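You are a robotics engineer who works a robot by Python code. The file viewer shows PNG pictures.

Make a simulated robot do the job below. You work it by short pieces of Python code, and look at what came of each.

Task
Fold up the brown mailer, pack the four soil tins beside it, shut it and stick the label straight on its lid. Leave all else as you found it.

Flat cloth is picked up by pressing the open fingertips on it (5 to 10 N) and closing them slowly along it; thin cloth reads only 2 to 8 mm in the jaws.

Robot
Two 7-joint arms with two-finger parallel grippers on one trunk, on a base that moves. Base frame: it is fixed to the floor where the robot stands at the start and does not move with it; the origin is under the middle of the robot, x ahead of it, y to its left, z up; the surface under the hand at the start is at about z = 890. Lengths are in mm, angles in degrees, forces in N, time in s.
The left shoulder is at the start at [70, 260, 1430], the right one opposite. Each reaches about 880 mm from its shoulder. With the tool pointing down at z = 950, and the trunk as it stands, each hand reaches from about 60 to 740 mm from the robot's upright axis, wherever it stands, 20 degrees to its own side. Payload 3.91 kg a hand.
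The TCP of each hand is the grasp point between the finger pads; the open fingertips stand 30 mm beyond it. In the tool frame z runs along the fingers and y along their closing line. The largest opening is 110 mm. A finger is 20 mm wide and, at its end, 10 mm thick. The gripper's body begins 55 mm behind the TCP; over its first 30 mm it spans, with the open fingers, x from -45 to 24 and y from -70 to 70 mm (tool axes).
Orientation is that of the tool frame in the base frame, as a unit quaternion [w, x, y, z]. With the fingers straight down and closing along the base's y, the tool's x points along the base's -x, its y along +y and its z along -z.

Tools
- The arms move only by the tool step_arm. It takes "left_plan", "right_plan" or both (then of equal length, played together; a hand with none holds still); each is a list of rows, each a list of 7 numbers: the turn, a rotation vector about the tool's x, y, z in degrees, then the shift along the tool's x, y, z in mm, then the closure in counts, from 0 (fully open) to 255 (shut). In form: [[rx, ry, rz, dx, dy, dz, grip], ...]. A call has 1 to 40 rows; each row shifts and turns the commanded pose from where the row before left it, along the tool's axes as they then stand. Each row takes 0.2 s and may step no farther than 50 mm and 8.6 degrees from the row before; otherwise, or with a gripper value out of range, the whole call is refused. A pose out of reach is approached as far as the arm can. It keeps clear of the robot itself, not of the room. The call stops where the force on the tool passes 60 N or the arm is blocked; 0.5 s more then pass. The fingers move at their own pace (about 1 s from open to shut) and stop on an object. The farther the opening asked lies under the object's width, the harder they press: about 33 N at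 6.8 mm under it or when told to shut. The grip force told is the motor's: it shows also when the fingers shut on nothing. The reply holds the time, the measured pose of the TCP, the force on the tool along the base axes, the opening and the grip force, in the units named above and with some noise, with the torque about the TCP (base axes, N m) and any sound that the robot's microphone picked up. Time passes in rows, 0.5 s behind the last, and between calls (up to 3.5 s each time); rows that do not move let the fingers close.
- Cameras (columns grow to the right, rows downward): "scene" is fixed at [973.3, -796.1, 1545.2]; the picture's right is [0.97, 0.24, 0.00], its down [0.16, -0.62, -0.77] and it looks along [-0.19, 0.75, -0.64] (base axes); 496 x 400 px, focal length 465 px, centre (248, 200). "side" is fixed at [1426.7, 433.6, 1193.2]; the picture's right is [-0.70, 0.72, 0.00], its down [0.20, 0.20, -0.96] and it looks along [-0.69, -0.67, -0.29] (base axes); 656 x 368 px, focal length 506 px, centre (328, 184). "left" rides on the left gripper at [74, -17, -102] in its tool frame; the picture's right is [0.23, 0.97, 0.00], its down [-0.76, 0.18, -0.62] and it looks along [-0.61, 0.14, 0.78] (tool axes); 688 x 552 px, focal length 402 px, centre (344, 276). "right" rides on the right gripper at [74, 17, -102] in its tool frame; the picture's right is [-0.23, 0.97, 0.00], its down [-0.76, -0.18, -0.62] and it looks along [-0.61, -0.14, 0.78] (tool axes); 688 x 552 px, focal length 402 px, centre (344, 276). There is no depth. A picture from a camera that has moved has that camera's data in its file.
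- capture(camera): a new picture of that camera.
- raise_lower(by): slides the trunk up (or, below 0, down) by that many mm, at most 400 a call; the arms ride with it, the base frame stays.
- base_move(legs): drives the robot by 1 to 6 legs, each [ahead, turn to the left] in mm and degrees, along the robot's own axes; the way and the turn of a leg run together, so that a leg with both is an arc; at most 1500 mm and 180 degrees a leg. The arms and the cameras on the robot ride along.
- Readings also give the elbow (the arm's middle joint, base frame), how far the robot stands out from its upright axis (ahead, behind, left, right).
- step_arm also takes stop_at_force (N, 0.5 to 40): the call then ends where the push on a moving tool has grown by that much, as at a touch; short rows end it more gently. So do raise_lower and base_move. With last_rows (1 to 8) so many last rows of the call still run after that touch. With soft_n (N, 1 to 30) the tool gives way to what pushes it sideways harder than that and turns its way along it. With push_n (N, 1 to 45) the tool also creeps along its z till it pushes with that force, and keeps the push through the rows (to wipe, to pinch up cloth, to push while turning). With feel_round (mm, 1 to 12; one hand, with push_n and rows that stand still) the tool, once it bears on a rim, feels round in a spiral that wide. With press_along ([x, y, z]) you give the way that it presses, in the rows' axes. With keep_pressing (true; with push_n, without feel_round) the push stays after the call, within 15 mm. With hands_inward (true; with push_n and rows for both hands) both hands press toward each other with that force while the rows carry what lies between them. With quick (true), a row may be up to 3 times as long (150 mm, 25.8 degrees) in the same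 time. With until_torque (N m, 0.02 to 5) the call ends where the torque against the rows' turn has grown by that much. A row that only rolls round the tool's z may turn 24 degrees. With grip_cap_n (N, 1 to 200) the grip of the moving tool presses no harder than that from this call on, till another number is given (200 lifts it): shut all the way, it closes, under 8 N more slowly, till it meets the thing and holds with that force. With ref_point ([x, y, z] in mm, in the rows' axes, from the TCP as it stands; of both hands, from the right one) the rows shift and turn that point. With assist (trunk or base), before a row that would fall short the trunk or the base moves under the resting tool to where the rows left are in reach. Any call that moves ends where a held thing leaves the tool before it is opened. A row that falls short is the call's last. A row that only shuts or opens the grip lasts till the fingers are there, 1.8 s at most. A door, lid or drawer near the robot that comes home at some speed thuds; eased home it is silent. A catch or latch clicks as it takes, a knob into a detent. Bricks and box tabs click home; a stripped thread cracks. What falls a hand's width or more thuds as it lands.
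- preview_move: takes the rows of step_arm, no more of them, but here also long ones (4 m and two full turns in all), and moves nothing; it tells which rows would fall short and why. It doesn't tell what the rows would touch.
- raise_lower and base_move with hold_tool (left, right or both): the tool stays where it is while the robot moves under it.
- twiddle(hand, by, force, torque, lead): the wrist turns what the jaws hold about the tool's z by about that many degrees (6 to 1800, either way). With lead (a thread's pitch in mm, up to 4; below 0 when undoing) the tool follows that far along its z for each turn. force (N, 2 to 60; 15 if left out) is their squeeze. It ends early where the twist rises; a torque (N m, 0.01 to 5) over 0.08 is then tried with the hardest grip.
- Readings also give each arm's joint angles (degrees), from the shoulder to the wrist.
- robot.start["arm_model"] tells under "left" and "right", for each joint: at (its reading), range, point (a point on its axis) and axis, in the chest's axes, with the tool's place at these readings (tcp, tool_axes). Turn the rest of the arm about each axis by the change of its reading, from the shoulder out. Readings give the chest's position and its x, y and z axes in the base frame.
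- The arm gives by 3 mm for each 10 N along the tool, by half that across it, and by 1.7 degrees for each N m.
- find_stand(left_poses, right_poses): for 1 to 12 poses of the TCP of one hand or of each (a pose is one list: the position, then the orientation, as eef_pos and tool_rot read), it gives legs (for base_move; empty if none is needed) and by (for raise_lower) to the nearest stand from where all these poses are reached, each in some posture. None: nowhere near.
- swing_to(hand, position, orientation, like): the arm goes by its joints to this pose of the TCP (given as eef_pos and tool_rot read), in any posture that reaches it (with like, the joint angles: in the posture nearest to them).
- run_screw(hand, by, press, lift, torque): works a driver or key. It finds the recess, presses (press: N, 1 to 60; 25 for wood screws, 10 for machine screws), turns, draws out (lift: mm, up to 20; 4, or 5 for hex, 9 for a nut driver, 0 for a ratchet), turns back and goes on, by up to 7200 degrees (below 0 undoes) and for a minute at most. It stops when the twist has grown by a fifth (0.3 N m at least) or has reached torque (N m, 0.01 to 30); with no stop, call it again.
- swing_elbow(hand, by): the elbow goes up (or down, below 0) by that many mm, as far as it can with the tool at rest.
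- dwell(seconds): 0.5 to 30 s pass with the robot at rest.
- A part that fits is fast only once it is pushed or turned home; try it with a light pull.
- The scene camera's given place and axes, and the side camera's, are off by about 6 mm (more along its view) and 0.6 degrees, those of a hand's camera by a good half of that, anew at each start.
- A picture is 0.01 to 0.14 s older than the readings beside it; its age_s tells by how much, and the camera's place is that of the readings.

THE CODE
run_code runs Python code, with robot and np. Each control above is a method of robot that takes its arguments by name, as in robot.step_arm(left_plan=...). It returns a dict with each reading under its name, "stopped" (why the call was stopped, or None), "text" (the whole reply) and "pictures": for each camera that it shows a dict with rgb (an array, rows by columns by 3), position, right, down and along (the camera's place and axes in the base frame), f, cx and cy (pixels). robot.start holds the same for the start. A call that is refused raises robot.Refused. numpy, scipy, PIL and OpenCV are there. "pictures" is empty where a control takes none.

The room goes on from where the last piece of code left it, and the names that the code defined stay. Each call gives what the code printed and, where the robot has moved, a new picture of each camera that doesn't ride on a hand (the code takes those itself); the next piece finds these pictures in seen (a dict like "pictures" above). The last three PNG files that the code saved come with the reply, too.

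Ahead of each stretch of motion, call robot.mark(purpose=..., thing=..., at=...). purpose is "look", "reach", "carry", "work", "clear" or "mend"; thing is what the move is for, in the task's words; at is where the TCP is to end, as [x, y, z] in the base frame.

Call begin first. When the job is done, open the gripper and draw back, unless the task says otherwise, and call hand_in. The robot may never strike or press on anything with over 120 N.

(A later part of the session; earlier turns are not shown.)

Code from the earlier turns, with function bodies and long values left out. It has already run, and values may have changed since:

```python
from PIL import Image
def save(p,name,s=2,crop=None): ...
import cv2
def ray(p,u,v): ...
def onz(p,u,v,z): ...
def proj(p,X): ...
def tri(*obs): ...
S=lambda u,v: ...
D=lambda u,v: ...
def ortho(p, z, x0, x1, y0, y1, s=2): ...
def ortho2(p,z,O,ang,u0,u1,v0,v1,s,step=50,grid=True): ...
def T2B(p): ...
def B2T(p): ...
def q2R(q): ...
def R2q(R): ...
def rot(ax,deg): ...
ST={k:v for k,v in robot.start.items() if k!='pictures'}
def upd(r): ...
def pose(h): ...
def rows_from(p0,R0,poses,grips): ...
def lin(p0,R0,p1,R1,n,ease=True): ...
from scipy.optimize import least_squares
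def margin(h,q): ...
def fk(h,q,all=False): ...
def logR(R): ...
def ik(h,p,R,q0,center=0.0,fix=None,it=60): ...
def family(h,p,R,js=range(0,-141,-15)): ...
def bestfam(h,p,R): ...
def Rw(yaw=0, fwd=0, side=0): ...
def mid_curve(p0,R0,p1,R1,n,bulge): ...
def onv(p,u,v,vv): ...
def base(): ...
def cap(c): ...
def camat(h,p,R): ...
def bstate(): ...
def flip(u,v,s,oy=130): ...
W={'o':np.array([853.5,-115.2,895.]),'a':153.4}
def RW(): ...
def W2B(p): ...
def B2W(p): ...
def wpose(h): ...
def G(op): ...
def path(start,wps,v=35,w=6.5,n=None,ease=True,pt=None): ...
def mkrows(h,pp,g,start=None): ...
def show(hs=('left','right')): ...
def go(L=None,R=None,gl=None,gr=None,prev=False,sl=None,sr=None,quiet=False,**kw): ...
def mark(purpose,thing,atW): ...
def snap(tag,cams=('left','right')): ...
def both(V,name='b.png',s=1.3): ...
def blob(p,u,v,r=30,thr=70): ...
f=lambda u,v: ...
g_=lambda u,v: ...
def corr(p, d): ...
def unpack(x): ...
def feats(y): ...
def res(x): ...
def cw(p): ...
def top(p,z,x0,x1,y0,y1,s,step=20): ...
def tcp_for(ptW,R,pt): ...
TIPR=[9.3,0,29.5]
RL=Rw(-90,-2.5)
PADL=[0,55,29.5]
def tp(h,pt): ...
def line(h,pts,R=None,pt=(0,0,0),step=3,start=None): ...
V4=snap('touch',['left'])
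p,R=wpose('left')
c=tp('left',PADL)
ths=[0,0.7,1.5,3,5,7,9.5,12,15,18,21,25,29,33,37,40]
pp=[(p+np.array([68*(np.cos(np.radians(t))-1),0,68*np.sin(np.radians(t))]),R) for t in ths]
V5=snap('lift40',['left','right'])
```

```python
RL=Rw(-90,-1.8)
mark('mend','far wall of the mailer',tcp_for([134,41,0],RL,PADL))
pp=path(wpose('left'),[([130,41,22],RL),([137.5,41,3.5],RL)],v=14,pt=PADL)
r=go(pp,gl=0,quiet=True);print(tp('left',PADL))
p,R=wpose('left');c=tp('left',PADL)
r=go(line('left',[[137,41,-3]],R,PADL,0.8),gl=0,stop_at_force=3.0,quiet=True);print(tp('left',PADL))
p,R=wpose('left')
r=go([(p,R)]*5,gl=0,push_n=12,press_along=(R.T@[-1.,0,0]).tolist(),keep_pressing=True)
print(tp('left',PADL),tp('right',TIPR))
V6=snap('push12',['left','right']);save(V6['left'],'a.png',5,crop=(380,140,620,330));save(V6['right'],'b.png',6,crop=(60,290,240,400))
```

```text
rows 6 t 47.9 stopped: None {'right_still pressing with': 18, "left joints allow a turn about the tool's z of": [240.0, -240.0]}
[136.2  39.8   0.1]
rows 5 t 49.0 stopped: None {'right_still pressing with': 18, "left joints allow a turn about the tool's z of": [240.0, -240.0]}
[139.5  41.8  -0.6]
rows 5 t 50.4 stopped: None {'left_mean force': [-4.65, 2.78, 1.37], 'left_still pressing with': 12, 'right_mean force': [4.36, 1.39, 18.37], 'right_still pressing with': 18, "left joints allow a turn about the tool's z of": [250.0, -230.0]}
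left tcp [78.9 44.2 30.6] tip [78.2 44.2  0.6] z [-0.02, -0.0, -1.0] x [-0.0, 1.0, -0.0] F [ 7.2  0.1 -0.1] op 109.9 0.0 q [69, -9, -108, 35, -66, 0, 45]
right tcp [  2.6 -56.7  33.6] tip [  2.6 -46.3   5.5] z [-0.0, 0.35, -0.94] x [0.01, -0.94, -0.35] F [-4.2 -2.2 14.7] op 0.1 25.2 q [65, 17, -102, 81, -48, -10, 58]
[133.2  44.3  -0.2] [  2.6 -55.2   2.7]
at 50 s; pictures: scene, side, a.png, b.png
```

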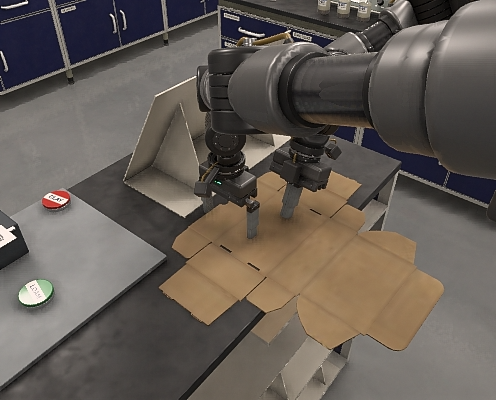

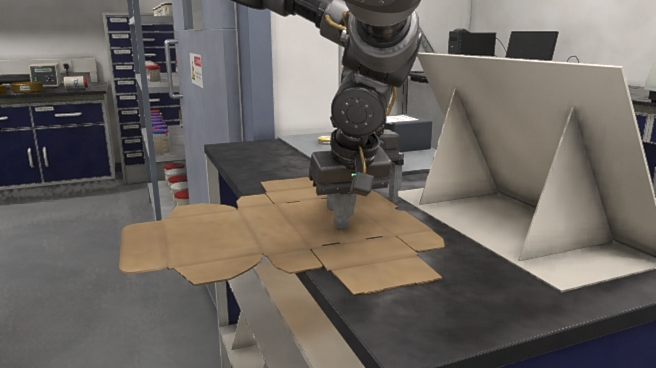

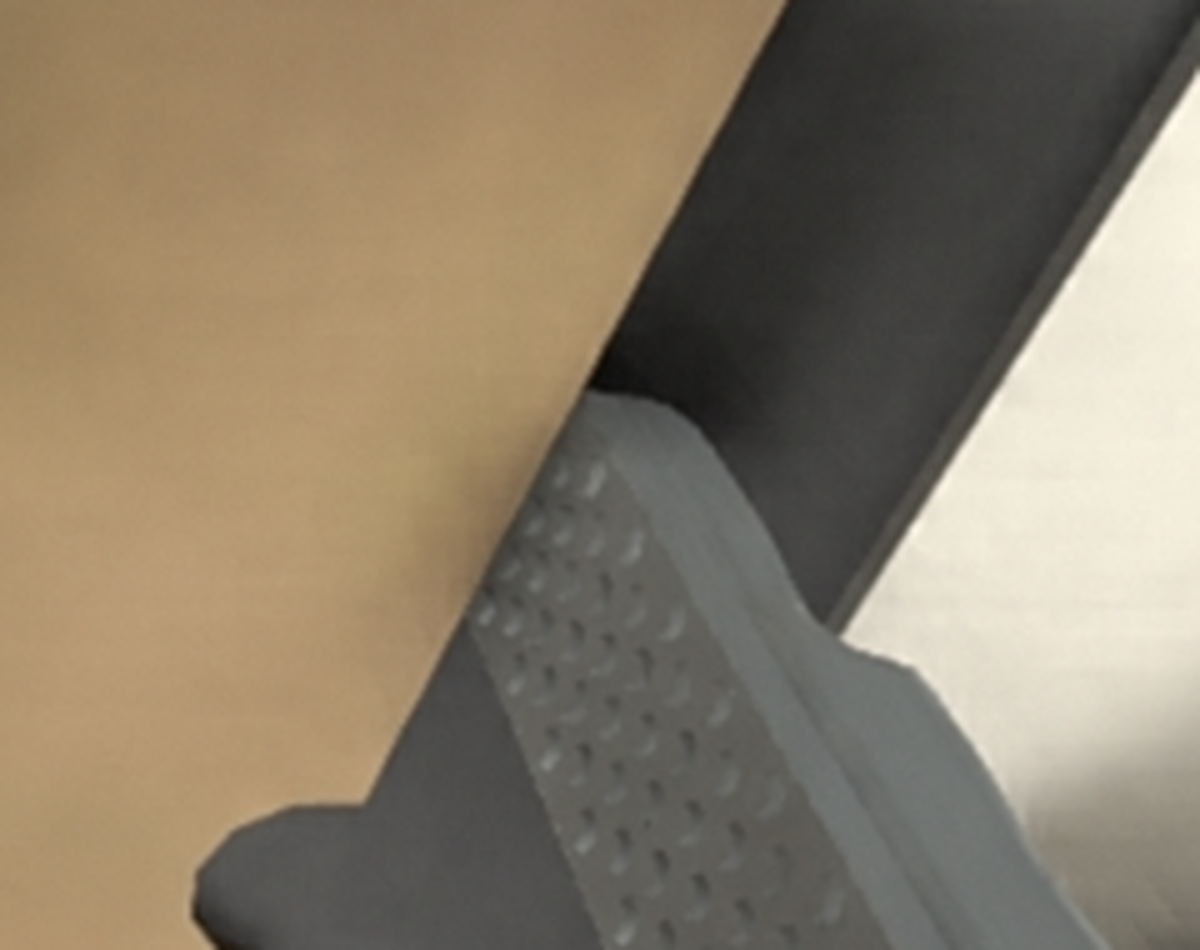

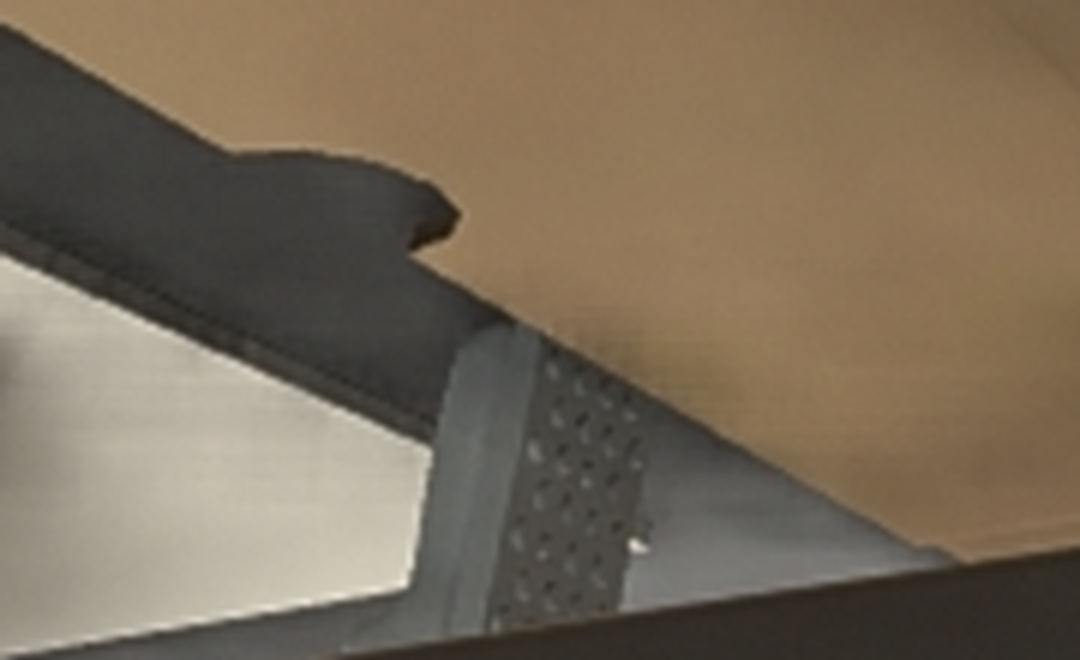

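```python
def rel(h,ds,g=None,**kw):
    """rows as W-frame shifts from the commanded pose, no turn"""
    p,R=wpose(h);pp=[(p+np.array(d,float),R) for d in ds]
    if 'along' in kw: kw['press_along']=(R.T@np.array(kw.pop('along'),float)).tolist()
    return go(pp,None,gl=g,**kw) if h=='left' else go(None,pp,gr=g,**kw)
mark('work','far wall of the mailer',tcp_for([133,44,6],RL,PADL))
r=rel('left',[[0,0,0],[0,0,0],[0,0,1.5],[0,0,3.5],[-0.2,0,6]],push_n=12,along=[-1,0,0],keep_pressing=True)
print(tp('left',PADL),tp('right',TIPR),np.array(ST['left_wrist_torque'])@RW())
V6=snap('push12',['left','right']);save(V6['left'],'a.png',5,crop=(380,140,620,330));save(V6['right'],'b.png',6,crop=(60,290,240,400))
```

```text
rows 5 t 51.9 stopped: None {'left_still pressing with': 12, 'right_still pressing with': 18, "left joints allow a turn about the tool's z of": [250.0, -230.0]}
left tcp [74.5 45.  35.4] tip [73.8 45.1  5.4] z [-0.03, 0.0, -1.0] x [-0.01, 1.0, 0.0] F [ 8.1  1.7 -0.2] op 109.9 0.3 q [69, -7, -106, 39, -67, -2, 47]
right tcp [  2.1 -55.5  33.7] tip [  2.1 -45.1   5.6] z [-0.0, 0.35, -0.94] x [0.01, -0.94, -0.35] F [-3.8 -2.7 17.1] op 0.1 25.5 q [65, 17, -102, 81, -48, -10, 58]
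[128.8  45.5   4.5] [  2.2 -54.    2.8] [ 0.1 -0.2  0.2]
at 52 s; pictures: scene, side, a.png, b.png
```

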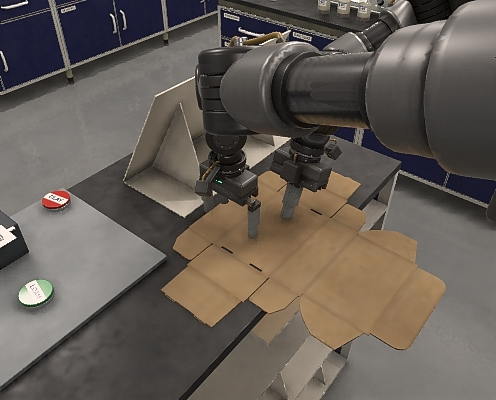

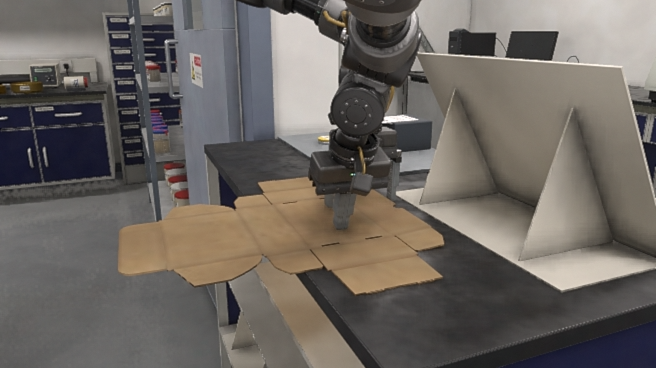

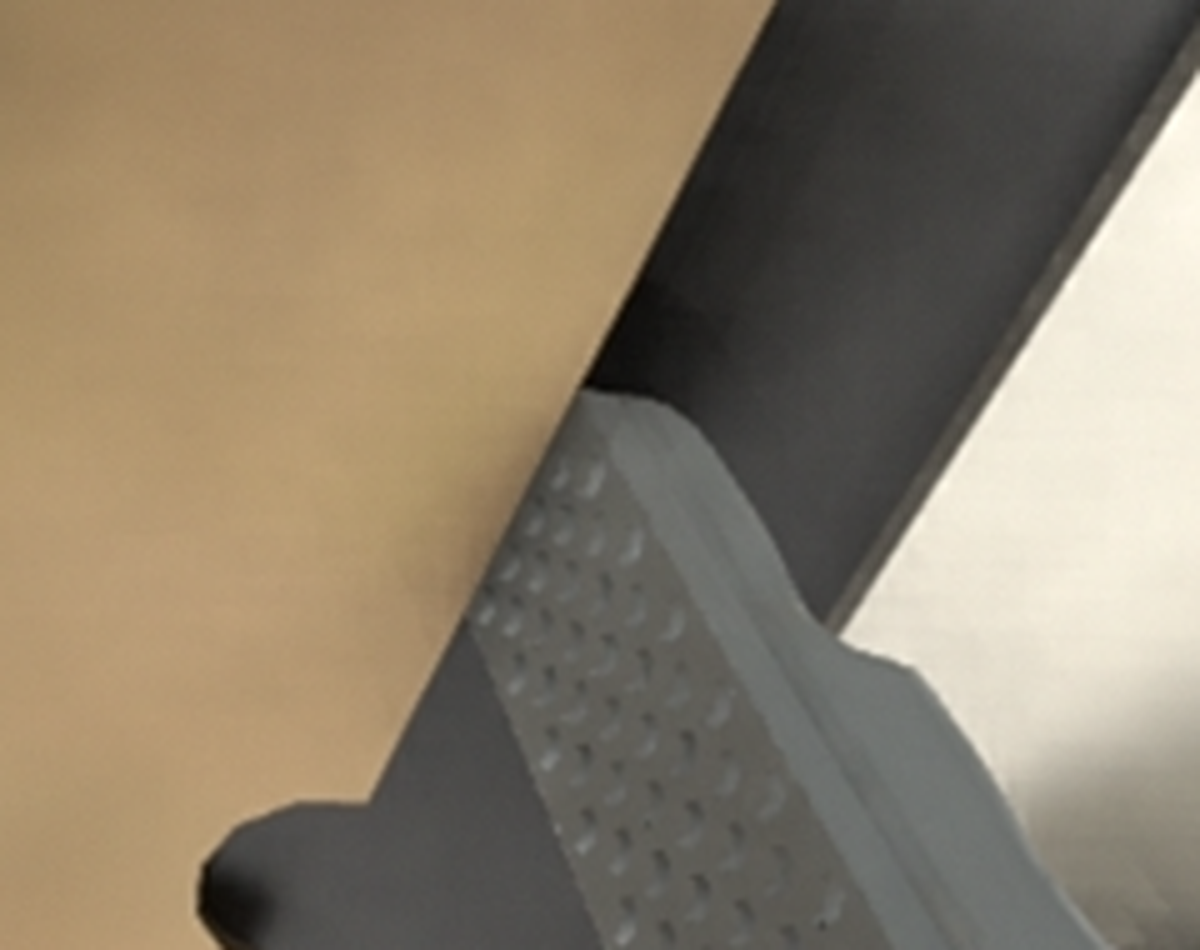

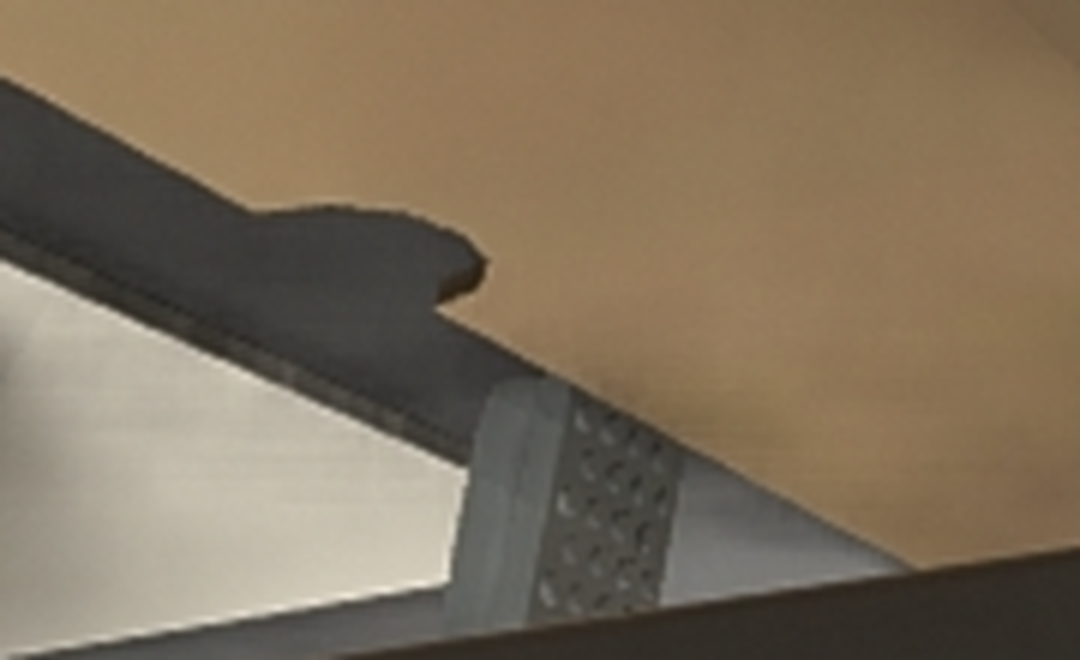

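```python
def arc(t0,ths,r=68): return [[r*(np.cos(np.radians(t))-np.cos(np.radians(t0))),0,r*(np.sin(np.radians(t))-np.sin(np.radians(t0)))] for t in ths]
r=rel('left',arc(4,[6.5,10,14,18,23,28,33,38,43]),push_n=8,along=[-1,0,0])
print(tp('left',PADL),tp('right',TIPR),np.array(ST['left_wrist_torque'])@RW())
V6=snap('lift',['left','right']);both(V6)
```

```text
rows 9 t 54.1 stopped: None {'right_still pressing with': 18, "left joints allow a turn about the tool's z of": [260.0, -120.0]}
left tcp [44.5 42.6 77.4] tip [43.5 42.5 47.4] z [-0.03, -0.0, -1.0] x [0.0, 1.0, -0.0] F [-0.   0.3  0. ] op 109.9 0.0 q [72, 0, -100, 59, -73, -8, 58]
right tcp [  1.9 -55.5  33.7] tip [  2.  -45.    5.6] z [0.0, 0.35, -0.94] x [0.01, -0.94, -0.35] F [-2.4 -3.5 18.4] op 0.1 25.8 q [65, 17, -102, 81, -48, -10, 58]
[98.5 42.4 46. ] [  2.  -53.9   2.8] [-0. -0. -0.]
at 54 s; pictures: scene, side, b.png
```

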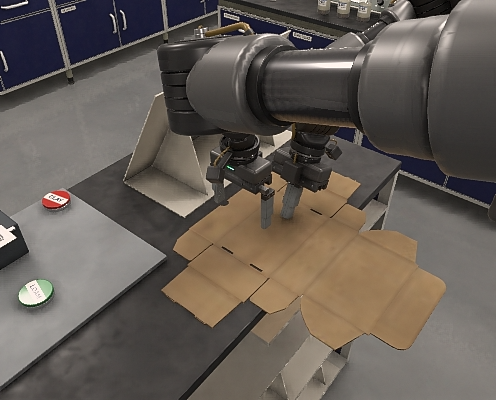

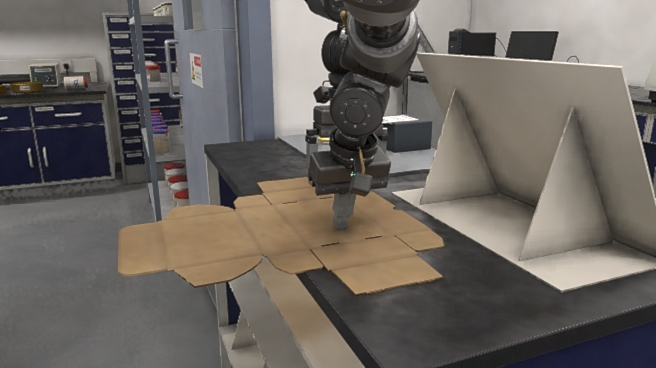

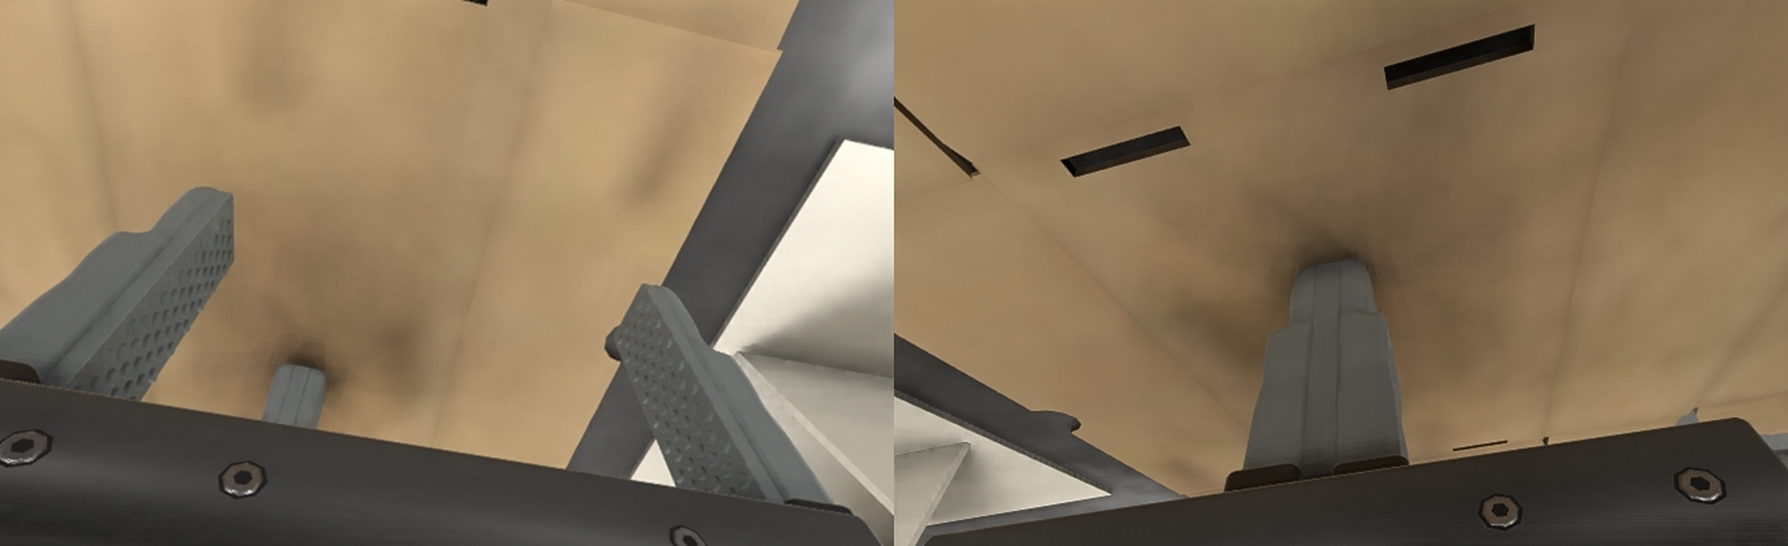

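```python
TH=2.7
def mir(P_,sx=1,sy=1): return [(x*sx,y*sy) for x,y in P_]
PAN={'bot':(None,None,None,[(66,107.5),(66,-107.5),(-66,-107.5),(-66,107.5)]),
 'F':('bot',(66,0),(0,-1),[(66,105),(133.5,105),(133.5,10.5),(126,7.5),(123,0),(126,-7.5),(133.5,-10.5),(133.5,-105),(66,-105)]),
 'B':('bot',(-66,0),(0,1),[(-66,105),(-134.5,105),(-134.5,-105),(-66,-105)]),
 'lid':('B',(-134.5,0),(0,1),[(-134.5,96.5),(-264,96.5),(-264,-96.5),(-134.5,-96.5)]),
 'tuck':('lid',(-264,0),(0,1),[(-264,92),(-308,92),(-320,87),(-326,74),(-326,-74),(-320,-87),(-308,-92),(-264,-92)])}
ear=[(69.3,104.5),(69.3,163),(73,166.5),(116,166.5),(129,142),(131.5,104.5)]
for sy,S_ in ((1,'L'),(-1,'R')):
    PAN['eF'+S_]=('F',(0,104.5*sy),(sy,0),mir(ear,1,sy));PAN['eB'+S_]=('B',(0,104.5*sy),(sy,0),mir(ear,-1,sy))
    PAN['o'+S_]=('bot',(0,107.5*sy),(sy,0),mir([(67.5,107.5),(67.5,175.5),(-67.5,175.5),(-67.5,107.5)],1,sy))
    PAN['s'+S_]=('o'+S_,(0,175.5*sy),(sy,0),mir([(63.5,175.5),(63.5,181.5),(-63.5,181.5),(-63.5,175.5)],1,sy))
    PAN['i'+S_]=('s'+S_,(0,181.5*sy),(sy,0),mir([(63.5,181.5),(60.5,247.5),(47,247.5),(45.5,250.5),(24,250.5),(22.5,247.5),(-22.5,247.5),(-24,250.5),(-45.5,250.5),(-47,247.5),(-60.5,247.5),(-63.5,181.5)],1,sy))
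    PAN['w'+S_]=('lid',(0,96.5*sy),(sy,0),mir([(-137,96.5),(-140,108),(-150,124),(-168,142),(-192,156),(-237,156),(-258,96.5)],1,sy))
    for sx,S2 in ((1,'F'),(-1,'B')): PAN['slot'+S2+S_]=('bot',None,None,mir([(21,99),(48.5,99),(48.5,103.4),(21,103.4)],sx,sy))
BX={'x':0.,'y':0.,'a':0.}
ANG={k:0. for k in PAN}
def ptf(k,A=None,B=None):
    A=ANG if A is None else A;B=BX if B is None else B
    par,o,ax,_=PAN[k]
    if par is None: return rot([0,0,1],B['a']),np.array([B['x'],B['y'],B.get('z',0.)])
    R,t=ptf(par,A,B)
    if o is None: return R,t
    o=np.array([*o,TH/2]);Rk=rot([*ax,0],A.get(k,0.));return R@Rk,t+R@(o-Rk@o)
def ppt(k,x,y,z=TH,A=None,B=None):
    R,t=ptf(k,A,B);return R@np.array([x,y,z])+t
def bx(p): return rot([0,0,1],BX['a'])@np.asarray(p,float)+[BX['x'],BX['y'],0]
def bR(R): return rot([0,0,1],BX['a'])@R
def overlay(p,s=2,crop=None,A=None,B=None,only=None,z=TH,col=(0,255,0)):
    c=cw(p);im=Image.fromarray(p['rgb']);crop=crop or (0,0,im.width,im.height)
    im=np.array(im.crop(crop).resize((int((crop[2]-crop[0])*s),int((crop[3]-crop[1])*s)),Image.LANCZOS))
    for k in (only or PAN):
        R,t=ptf(k,A,B);X=np.array([[x,y,z] for x,y in PAN[k][3]])@R.T+t
        for i in range(len(X)):
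            seg=np.linspace(X[i],X[(i+1)%len(X)],12);seg=seg[(seg-c['position'])@c['along']>15]
            if len(seg)<2: continue
            uv=(proj(c,seg)-crop[:2])*s
            cv2.polylines(im,[np.round(np.clip(uv,-2e4,2e4)*8).astype(np.int32)],False,col,1,cv2.LINE_AA,3)
    return im
def fitpose(obs,keys=()):
    """obs: (picture, panel, (x,y[,z]) flat coords, (u,v))"""
    def f(x):
        B=dict(BX);B.update(x=x[0],y=x[1],a=x[2]);A=dict(ANG);A.update(zip(keys,x[3:]))
        r=[]
        for p,k,xy,uv in obs:
            c=cw(p);X=ppt(k,*xy,A=A,B=B) if len(xy)==3 else ppt(k,*xy,TH,A,B)
            r+=list((proj(c,X)-uv)*np.linalg.norm(X-c['position'])/c['f']/(1 if p['cam'] in('left','right') else 1.5))
        r+=[(x[0]-BX['x'])/30,(x[1]-BX['y'])/30,(x[2]-BX['a'])/15]
        return r
    s=least_squares(f,[BX['x'],BX['y'],BX['a']]+[ANG[k] for k in keys])
    BX.update(x=s.x[0],y=s.x[1],a=s.x[2]);ANG.update(zip(keys,s.x[3:]))
    print('pose',s.x,'res',s.fun[:-3].round(1))
SL={'FL':(34.8,101.2),'FR':(34.8,-101.2),'BL':(-34.8,101.2),'BR':(-34.8,-101.2)}
def slotobs(p,names,r=9):
    o=[]
    for n_ in names:
        uv=proj(cw(p),ppt('bot',*SL[n_]));o.append((p,'bot',SL[n_],np.array(blob(p,*uv,r=r))))
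    return o
Sc=snap('s',['scene','side'])
fitpose(slotobs(V6['right'],['FR','BR'],70)+slotobs(Sc['scene'],['FL','BL','BR'])+slotobs(Sc['side'],['FR','BR'],14))
Image.fromarray(overlay(Sc['scene'],4,(140,140,460,370))).save('a.png');Image.fromarray(overlay(V6['left'],1.6,(0,0,688,420))).save('b.png')
```

```text
pose [-4.3 -0.9  1.5] res [-0.8  1.5  1.8  0.9  0.7 -1.5  0.9 -1.2  0.5 -1.5  0.3 -0.9  0.  -1. ]
at 54 s; pictures: a.png, b.png
```

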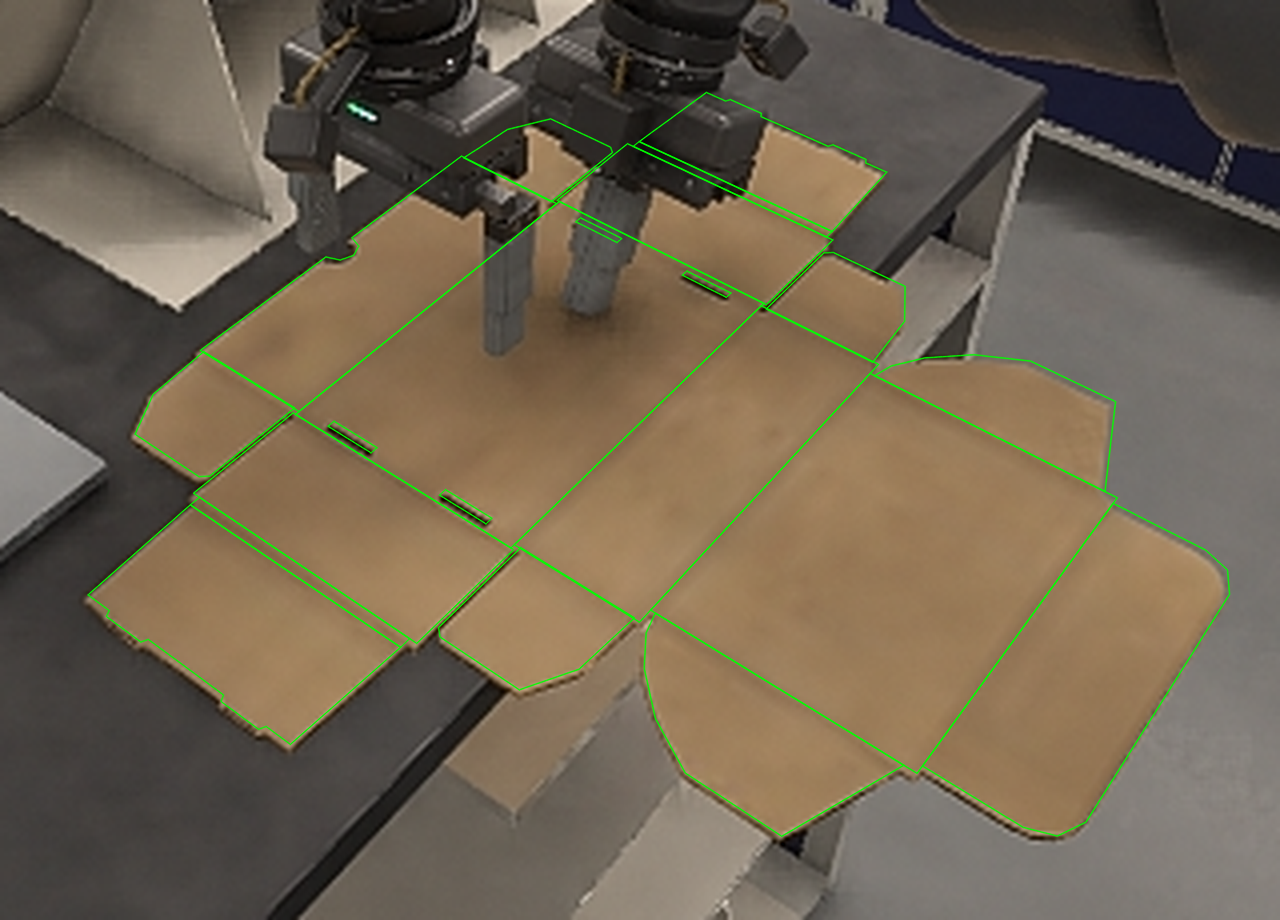

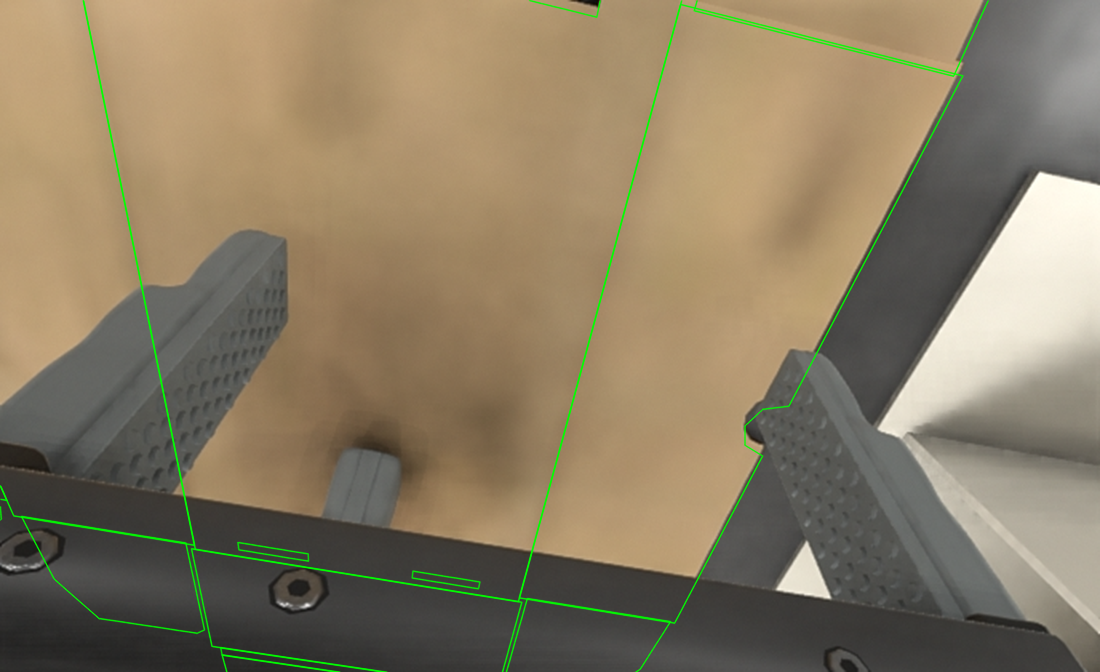

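```python
RL=bR(Rw(-90,-1.8))
mark('mend','far wall of the mailer',tcp_for([131,34,0],RL,PADL))
r=rel('right',[[0,0,0]]*2,g=255,push_n=28,along=[0,0,-1],keep_pressing=True,quiet=True)
pp=path(wpose('left'),[([126,36,22],RL),([132.5,35,5],RL)],v=12,pt=PADL)
r=go(pp,gl=0,quiet=True);print(tp('left',PADL))
p,R=wpose('left');c=tp('left',PADL)
r=go(line('left',[[131.5,35,-4]],R,PADL,0.8),gl=0,stop_at_force=2.5);print(tp('left',PADL))
def pad(h,s=1): return tp(h,[0,s*ST[h+'_gripper_width']/2,29.5])
r=rel('left',[[0,0,0]]*4,g=G(90),grip_cap_n=4)
print(pad('left'))
V6=snap('push',['left','right']);save(V6['left'],'a.png',5,crop=(380,140,620,330));save(V6['right'],'b.png',6,crop=(60,290,240,400))
```

```text
rows 2 t 54.9 stopped: None {'left_mean force': [0.19, -0.17, 0.28], 'right_mean force': [4.72, 2.21, 24.75], 'right_still pressing with': 28, "right joints allow a turn about the tool's z of": [150.0, -250.0]}
rows 6 t 57.0 stopped: None {'right_still pressing with': 28, "left joints allow a turn about the tool's z of": [250.0, -230.0]}
[132.9  35.9   3.6]
rows 10 t 59.1 stopped: stopped in row 8 (left hand): the force on the tool changed by as much as was asked; the commanded pose now lies on the row's line, as far along as the tool got {'right_still pressing with': 28, "left joints allow a turn about the tool's z of": [250.0, -230.0], 'stopped in row 8 (left hand)': "the force on the tool changed by as much as was asked; the commanded pose now lies on the row's line, as far along as the tool got"}
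left tcp [77.2 33.2 30.2] tip [76.3 33.2  0.2] z [-0.03, 0.0, -1.0] x [-0.03, 1.0, 0.0] F [-0.4 -0.2 -0.7] op 109.9 0.0 q [68, -12, -108, 27, -66, 3, 43]
right tcp [  1.9 -55.5  33.6] tip [  2.  -45.    5.5] z [0.0, 0.35, -0.94] x [0.01, -0.94, -0.35] F [-3.6 -4.5 27.6] op 0.1 26.0 q [65, 17, -102, 80, -48, -10, 58]
[131.2  34.8  -1.1]
rows 4 t 65.0 stopped: None {'left_mean force': [-5.01, 2.29, 0.08], 'right_mean force': [5.66, 1.96, 28.01], 'right_still pressing with': 28, "left joints allow a turn about the tool's z of": [250.0, -230.0]}
left tcp [81.4 34.3 31. ] tip [80.6 34.4  1. ] z [-0.03, 0.0, -1.0] x [-0.03, 1.0, 0.01] F [6.7 0.1 0.4] op 97.0 3.1 q [68, -13, -108, 26, -66, 3, 43]
right tcp [  2.  -55.4  33.6] tip [  2.  -44.8   5.5] z [0.0, 0.35, -0.94] x [0.01, -0.94, -0.35] F [-5.  -4.1 27.1] op 0.1 25.5 q [65, 17, -102, 81, -48, -10, 58]
[129.   35.9   0.2]
at 66 s; pictures: scene, side, a.png, b.png
```

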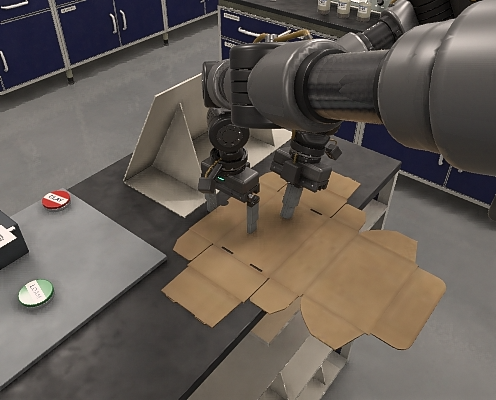

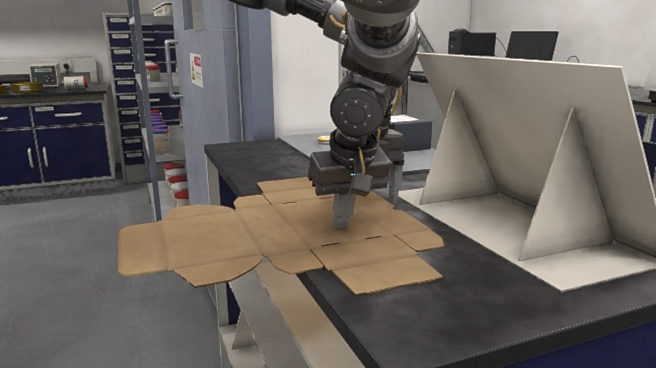

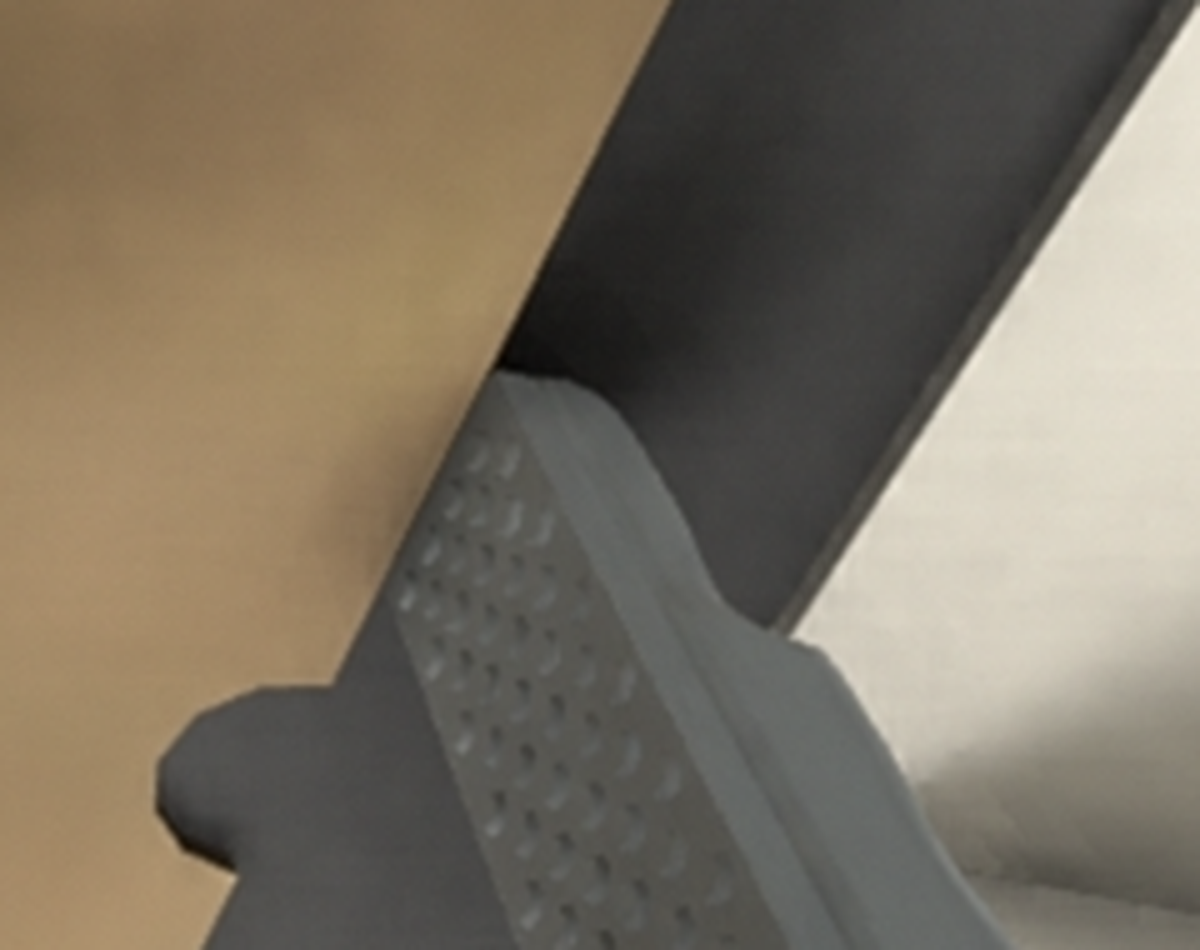

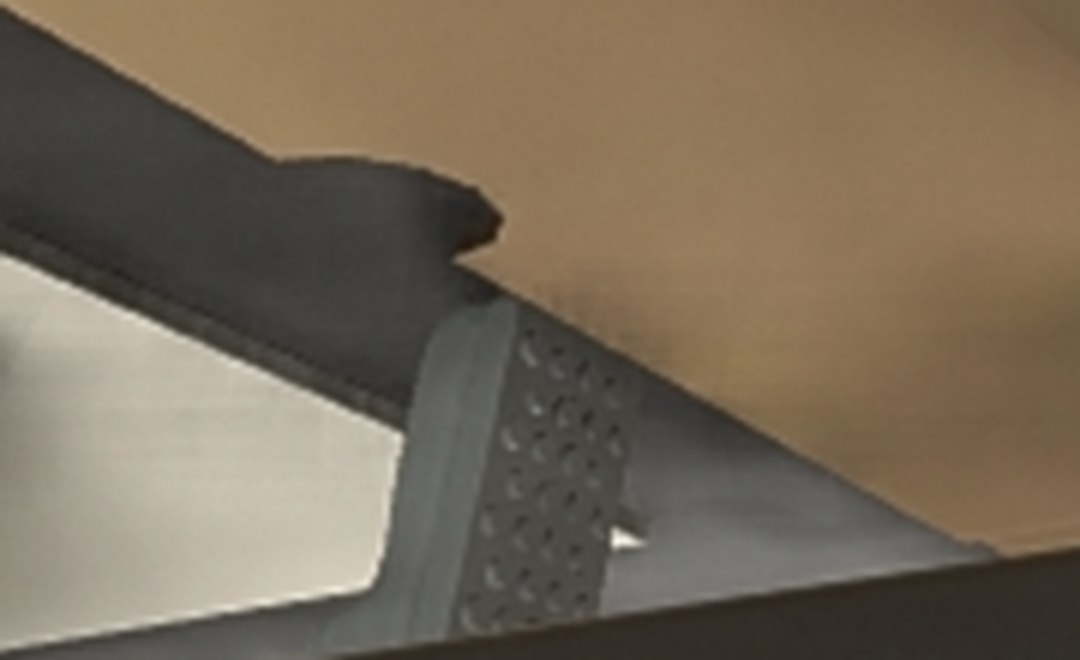

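```python
r=rel('left',[[0,0,-1.5],[0,0,-3]],g=G(90))
print(pad('left'))
V7=snap('push',['left','right']);save(V7['left'],'a.png',5,crop=(380,140,620,330));save(V7['right'],'b.png',6,crop=(60,290,240,400))
```

```text
rows 2 t 69.4 stopped: None {'right_still pressing with': 28, "left joints allow a turn about the tool's z of": [250.0, -230.0]}
left tcp [82.6 33.8 31.6] tip [82.  33.9  1.6] z [-0.02, 0.0, -1.0] x [-0.03, 1.0, 0.0] F [8.9 0.  2.2] op 93.9 5.0 q [68, -13, -109, 25, -66, 3, 43]
right tcp [  1.9 -55.5  33.6] tip [  1.9 -44.9   5.5] z [0.0, 0.35, -0.94] x [0.01, -0.94, -0.35] F [-4.6 -4.4 28.3] op 0.1 25.8 q [65, 17, -102, 81, -48, -10, 58]
[128.9  35.2   1.1]
at 69 s; pictures: scene, side, a.png, b.png
```

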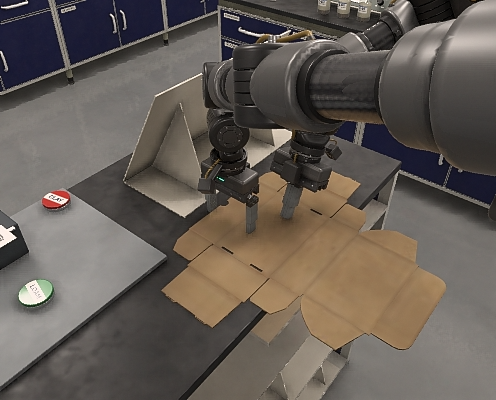

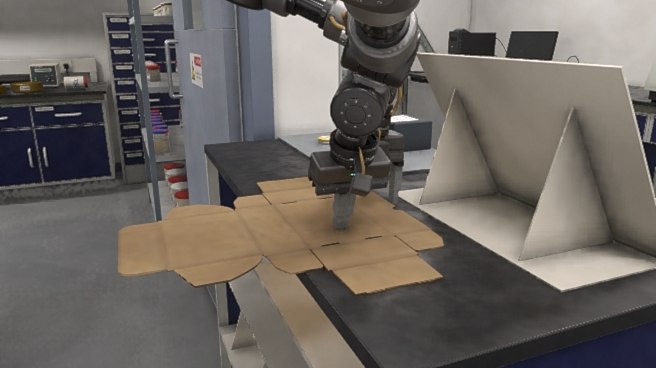

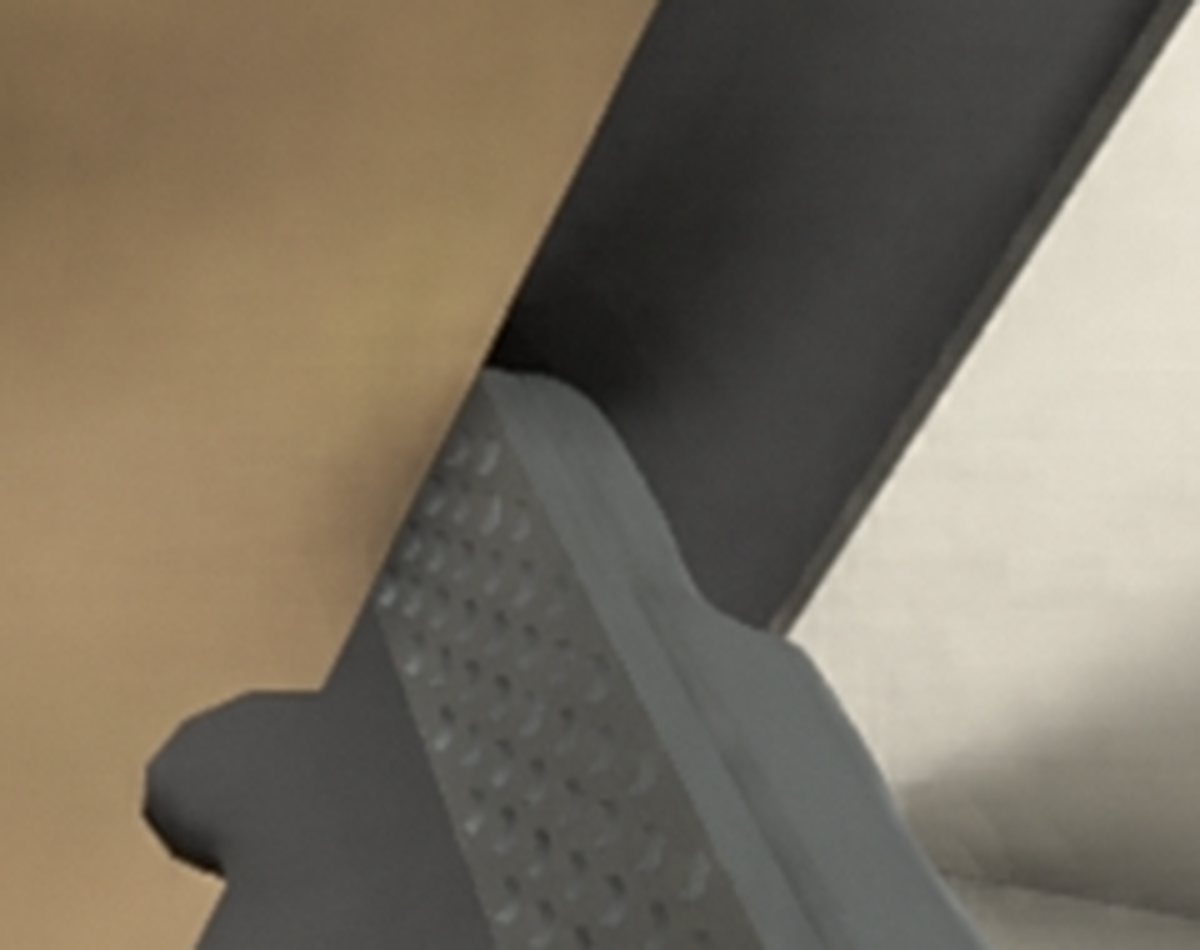

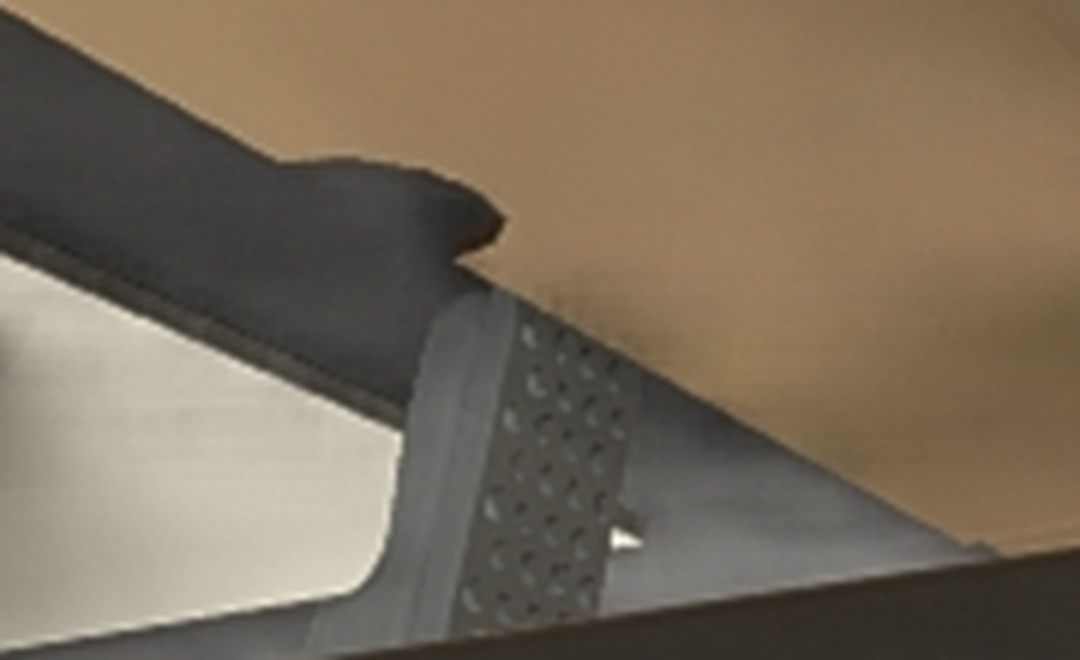

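```python
def FW(h): return np.array(ST[h+'_ft_force'])@RW()
mark('work','far wall of the mailer',[60,34,85])
LOG=[];t0=0
for ths,od in [([2,5,8,11],1.0),([15,19,23,27],1.5),([32,37,42,47,52],1.5)]:
    ds=np.array(arc(t0,ths));ds[:,0]-=np.linspace(0,od,len(ths)+1)[1:]
    if t0==0: ds[:,2]+=2
    r=rel('left',ds,g=G(86),quiet=True);t0=ths[-1]
    print(pad('left'),FW('left'),ST['left_gripper_width'],ST['left_gripper_force'],FW('right'))
    LOG.append(snap('lift',['left','right']))
    if FW('left')[0]<2: break
save(np.vstack([np.hstack([v['left']['rgb'][100:340,300:620],v['right']['rgb'][200:440,0:320]]) for v in LOG]),'a.png',2)
```

```text
rows 4 t 71.2 stopped: None {'right_still pressing with': 28, "left joints allow a turn about the tool's z of": [250.0, -220.0]}
[119.3  34.9  13.2] [ 0.4 -0.1  0.5] 87.0 0.0 [-3.5 -4.9 28. ]
at 71 s; pictures: scene, side, a.png
```

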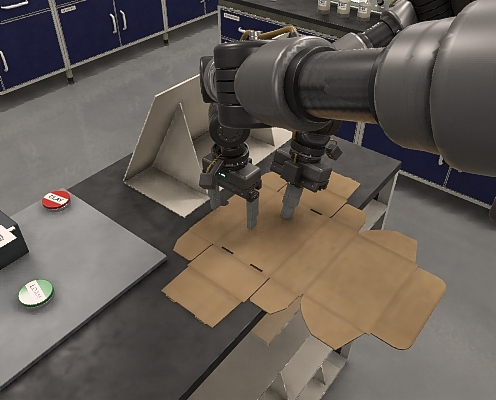

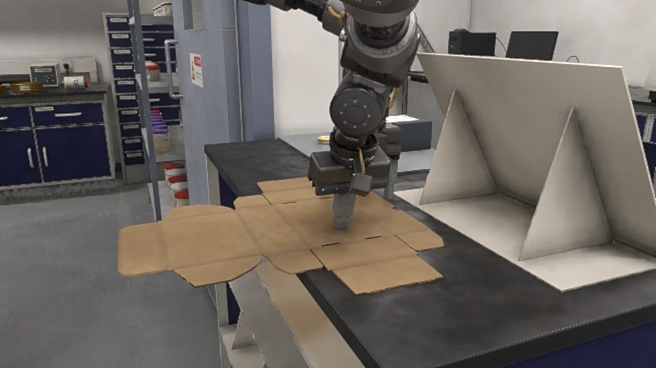

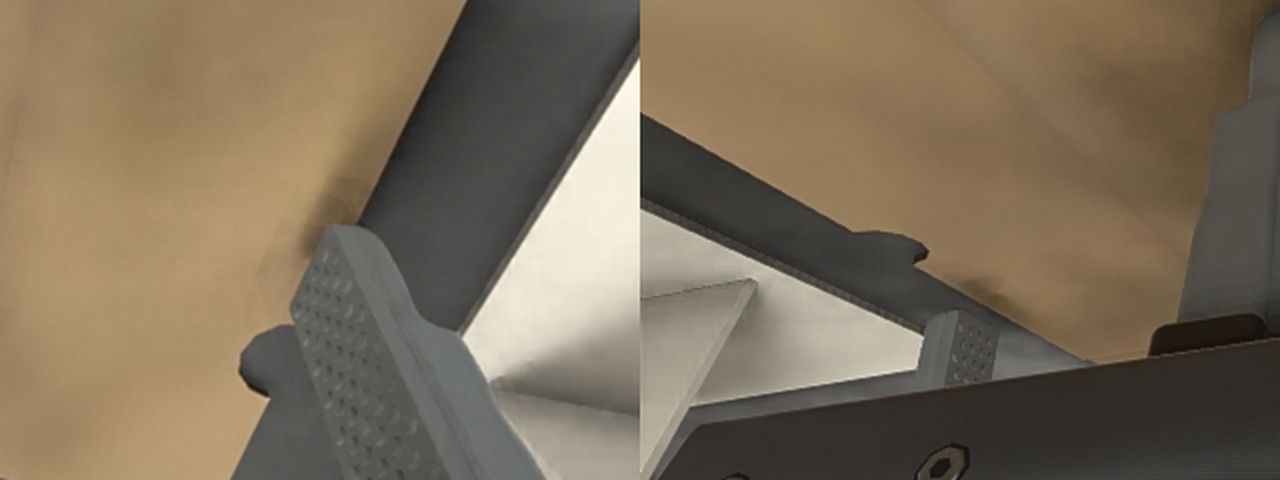

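```python
mark('mend','far wall of the mailer',tcp_for([129,35,0],RL,PADL))
st=wpose('left')
pp=path(st,[([134,35,8],RL)],v=6,pt=PADL,n=3)
pp+=[(tcp_for(q,RL,PADL),RL) for q in [[133.5,35,4],[133,35,1],[132,35,-1.5],[129.5,35,-2.5],[126.5,35,-2.5],[123.5,35,-2.5]]]
r=go(pp,gl=0,grip_cap_n=200);print(pad('left'))
LOG=[snap('push',['left','right'])]
mark('work','far wall of the mailer',[60,34,85])
t0=0
for ths,od in [([0,0.5,1.5,3,5,7],0.5),([10,13,16],1.0),([20,24,28],1.0),([33,38,43,48,53],1.5)]:
    ds=np.array(arc(t0,ths));ds[:,0]-=np.linspace(0,od,len(ths)+1)[1:]
    if t0==0: ds[:,2]+=[1,2,2.5,2.5,2.5,2.5]
    r=rel('left',ds,g=0,quiet=True);t0=ths[-1]
    print(pad('left'),FW('left'),ST['left_gripper_width'],ST['left_gripper_force'],FW('right'))
    LOG.append(snap('lift',['left','right']))
    if FW('left')[0]<1.5: break
save(np.vstack([np.hstack([v['left']['rgb'][150:320,380:620],v['right']['rgb'][270:440,0:320]]) for v in LOG]),'a.png',2.2)
```

```text
rows 9 t 73.4 stopped: None {'right_still pressing with': 28, "left joints allow a turn about the tool's z of": [250.0, -220.0]}
left tcp [74.5 33.6 31. ] tip [73.9 33.6  1. ] z [-0.02, 0.0, -1.0] x [-0.03, 1.0, 0.0] F [12.6 -1.5  1.9] op 110.1 1.0 q [68, -10, -105, 34, -67, -2, 46]
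right tcp [  2.  -55.4  33.6] tip [  2.  -44.8   5.5] z [-0.0, 0.35, -0.94] x [0.01, -0.94, -0.35] F [-6.2 -3.5 27.4] op 0.1 25.5 q [65, 17, -102, 81, -48, -10, 58]
[128.9  35.5   0.4]
rows 6 t 74.9 stopped: None {'right_still pressing with': 28, "left joints allow a turn about the tool's z of": [250.0, -220.0]}
[127.8  34.9   8.1] [11.4  0.8 -1. ] 110.1 1.0 [-6.6 -4.3 28.7]
rows 3 t 75.8 stopped: None {'right_still pressing with': 28, "left joints allow a turn about the tool's z of": [250.0, -210.0]}
[124.8  37.1  18.6] [10.8  2.5 -0.7] 110.1 1.6 [-7.3 -4.  28.8]
rows 3 t 76.9 stopped: None {'right_still pressing with': 28, "left joints allow a turn about the tool's z of": [250.0, -140.0]}
[112.   35.   33.2] [-0.8  0.7 -0.8] 109.8 0.1 [-4.5 -3.1 26.1]
at 77 s; pictures: scene, side, a.png
```

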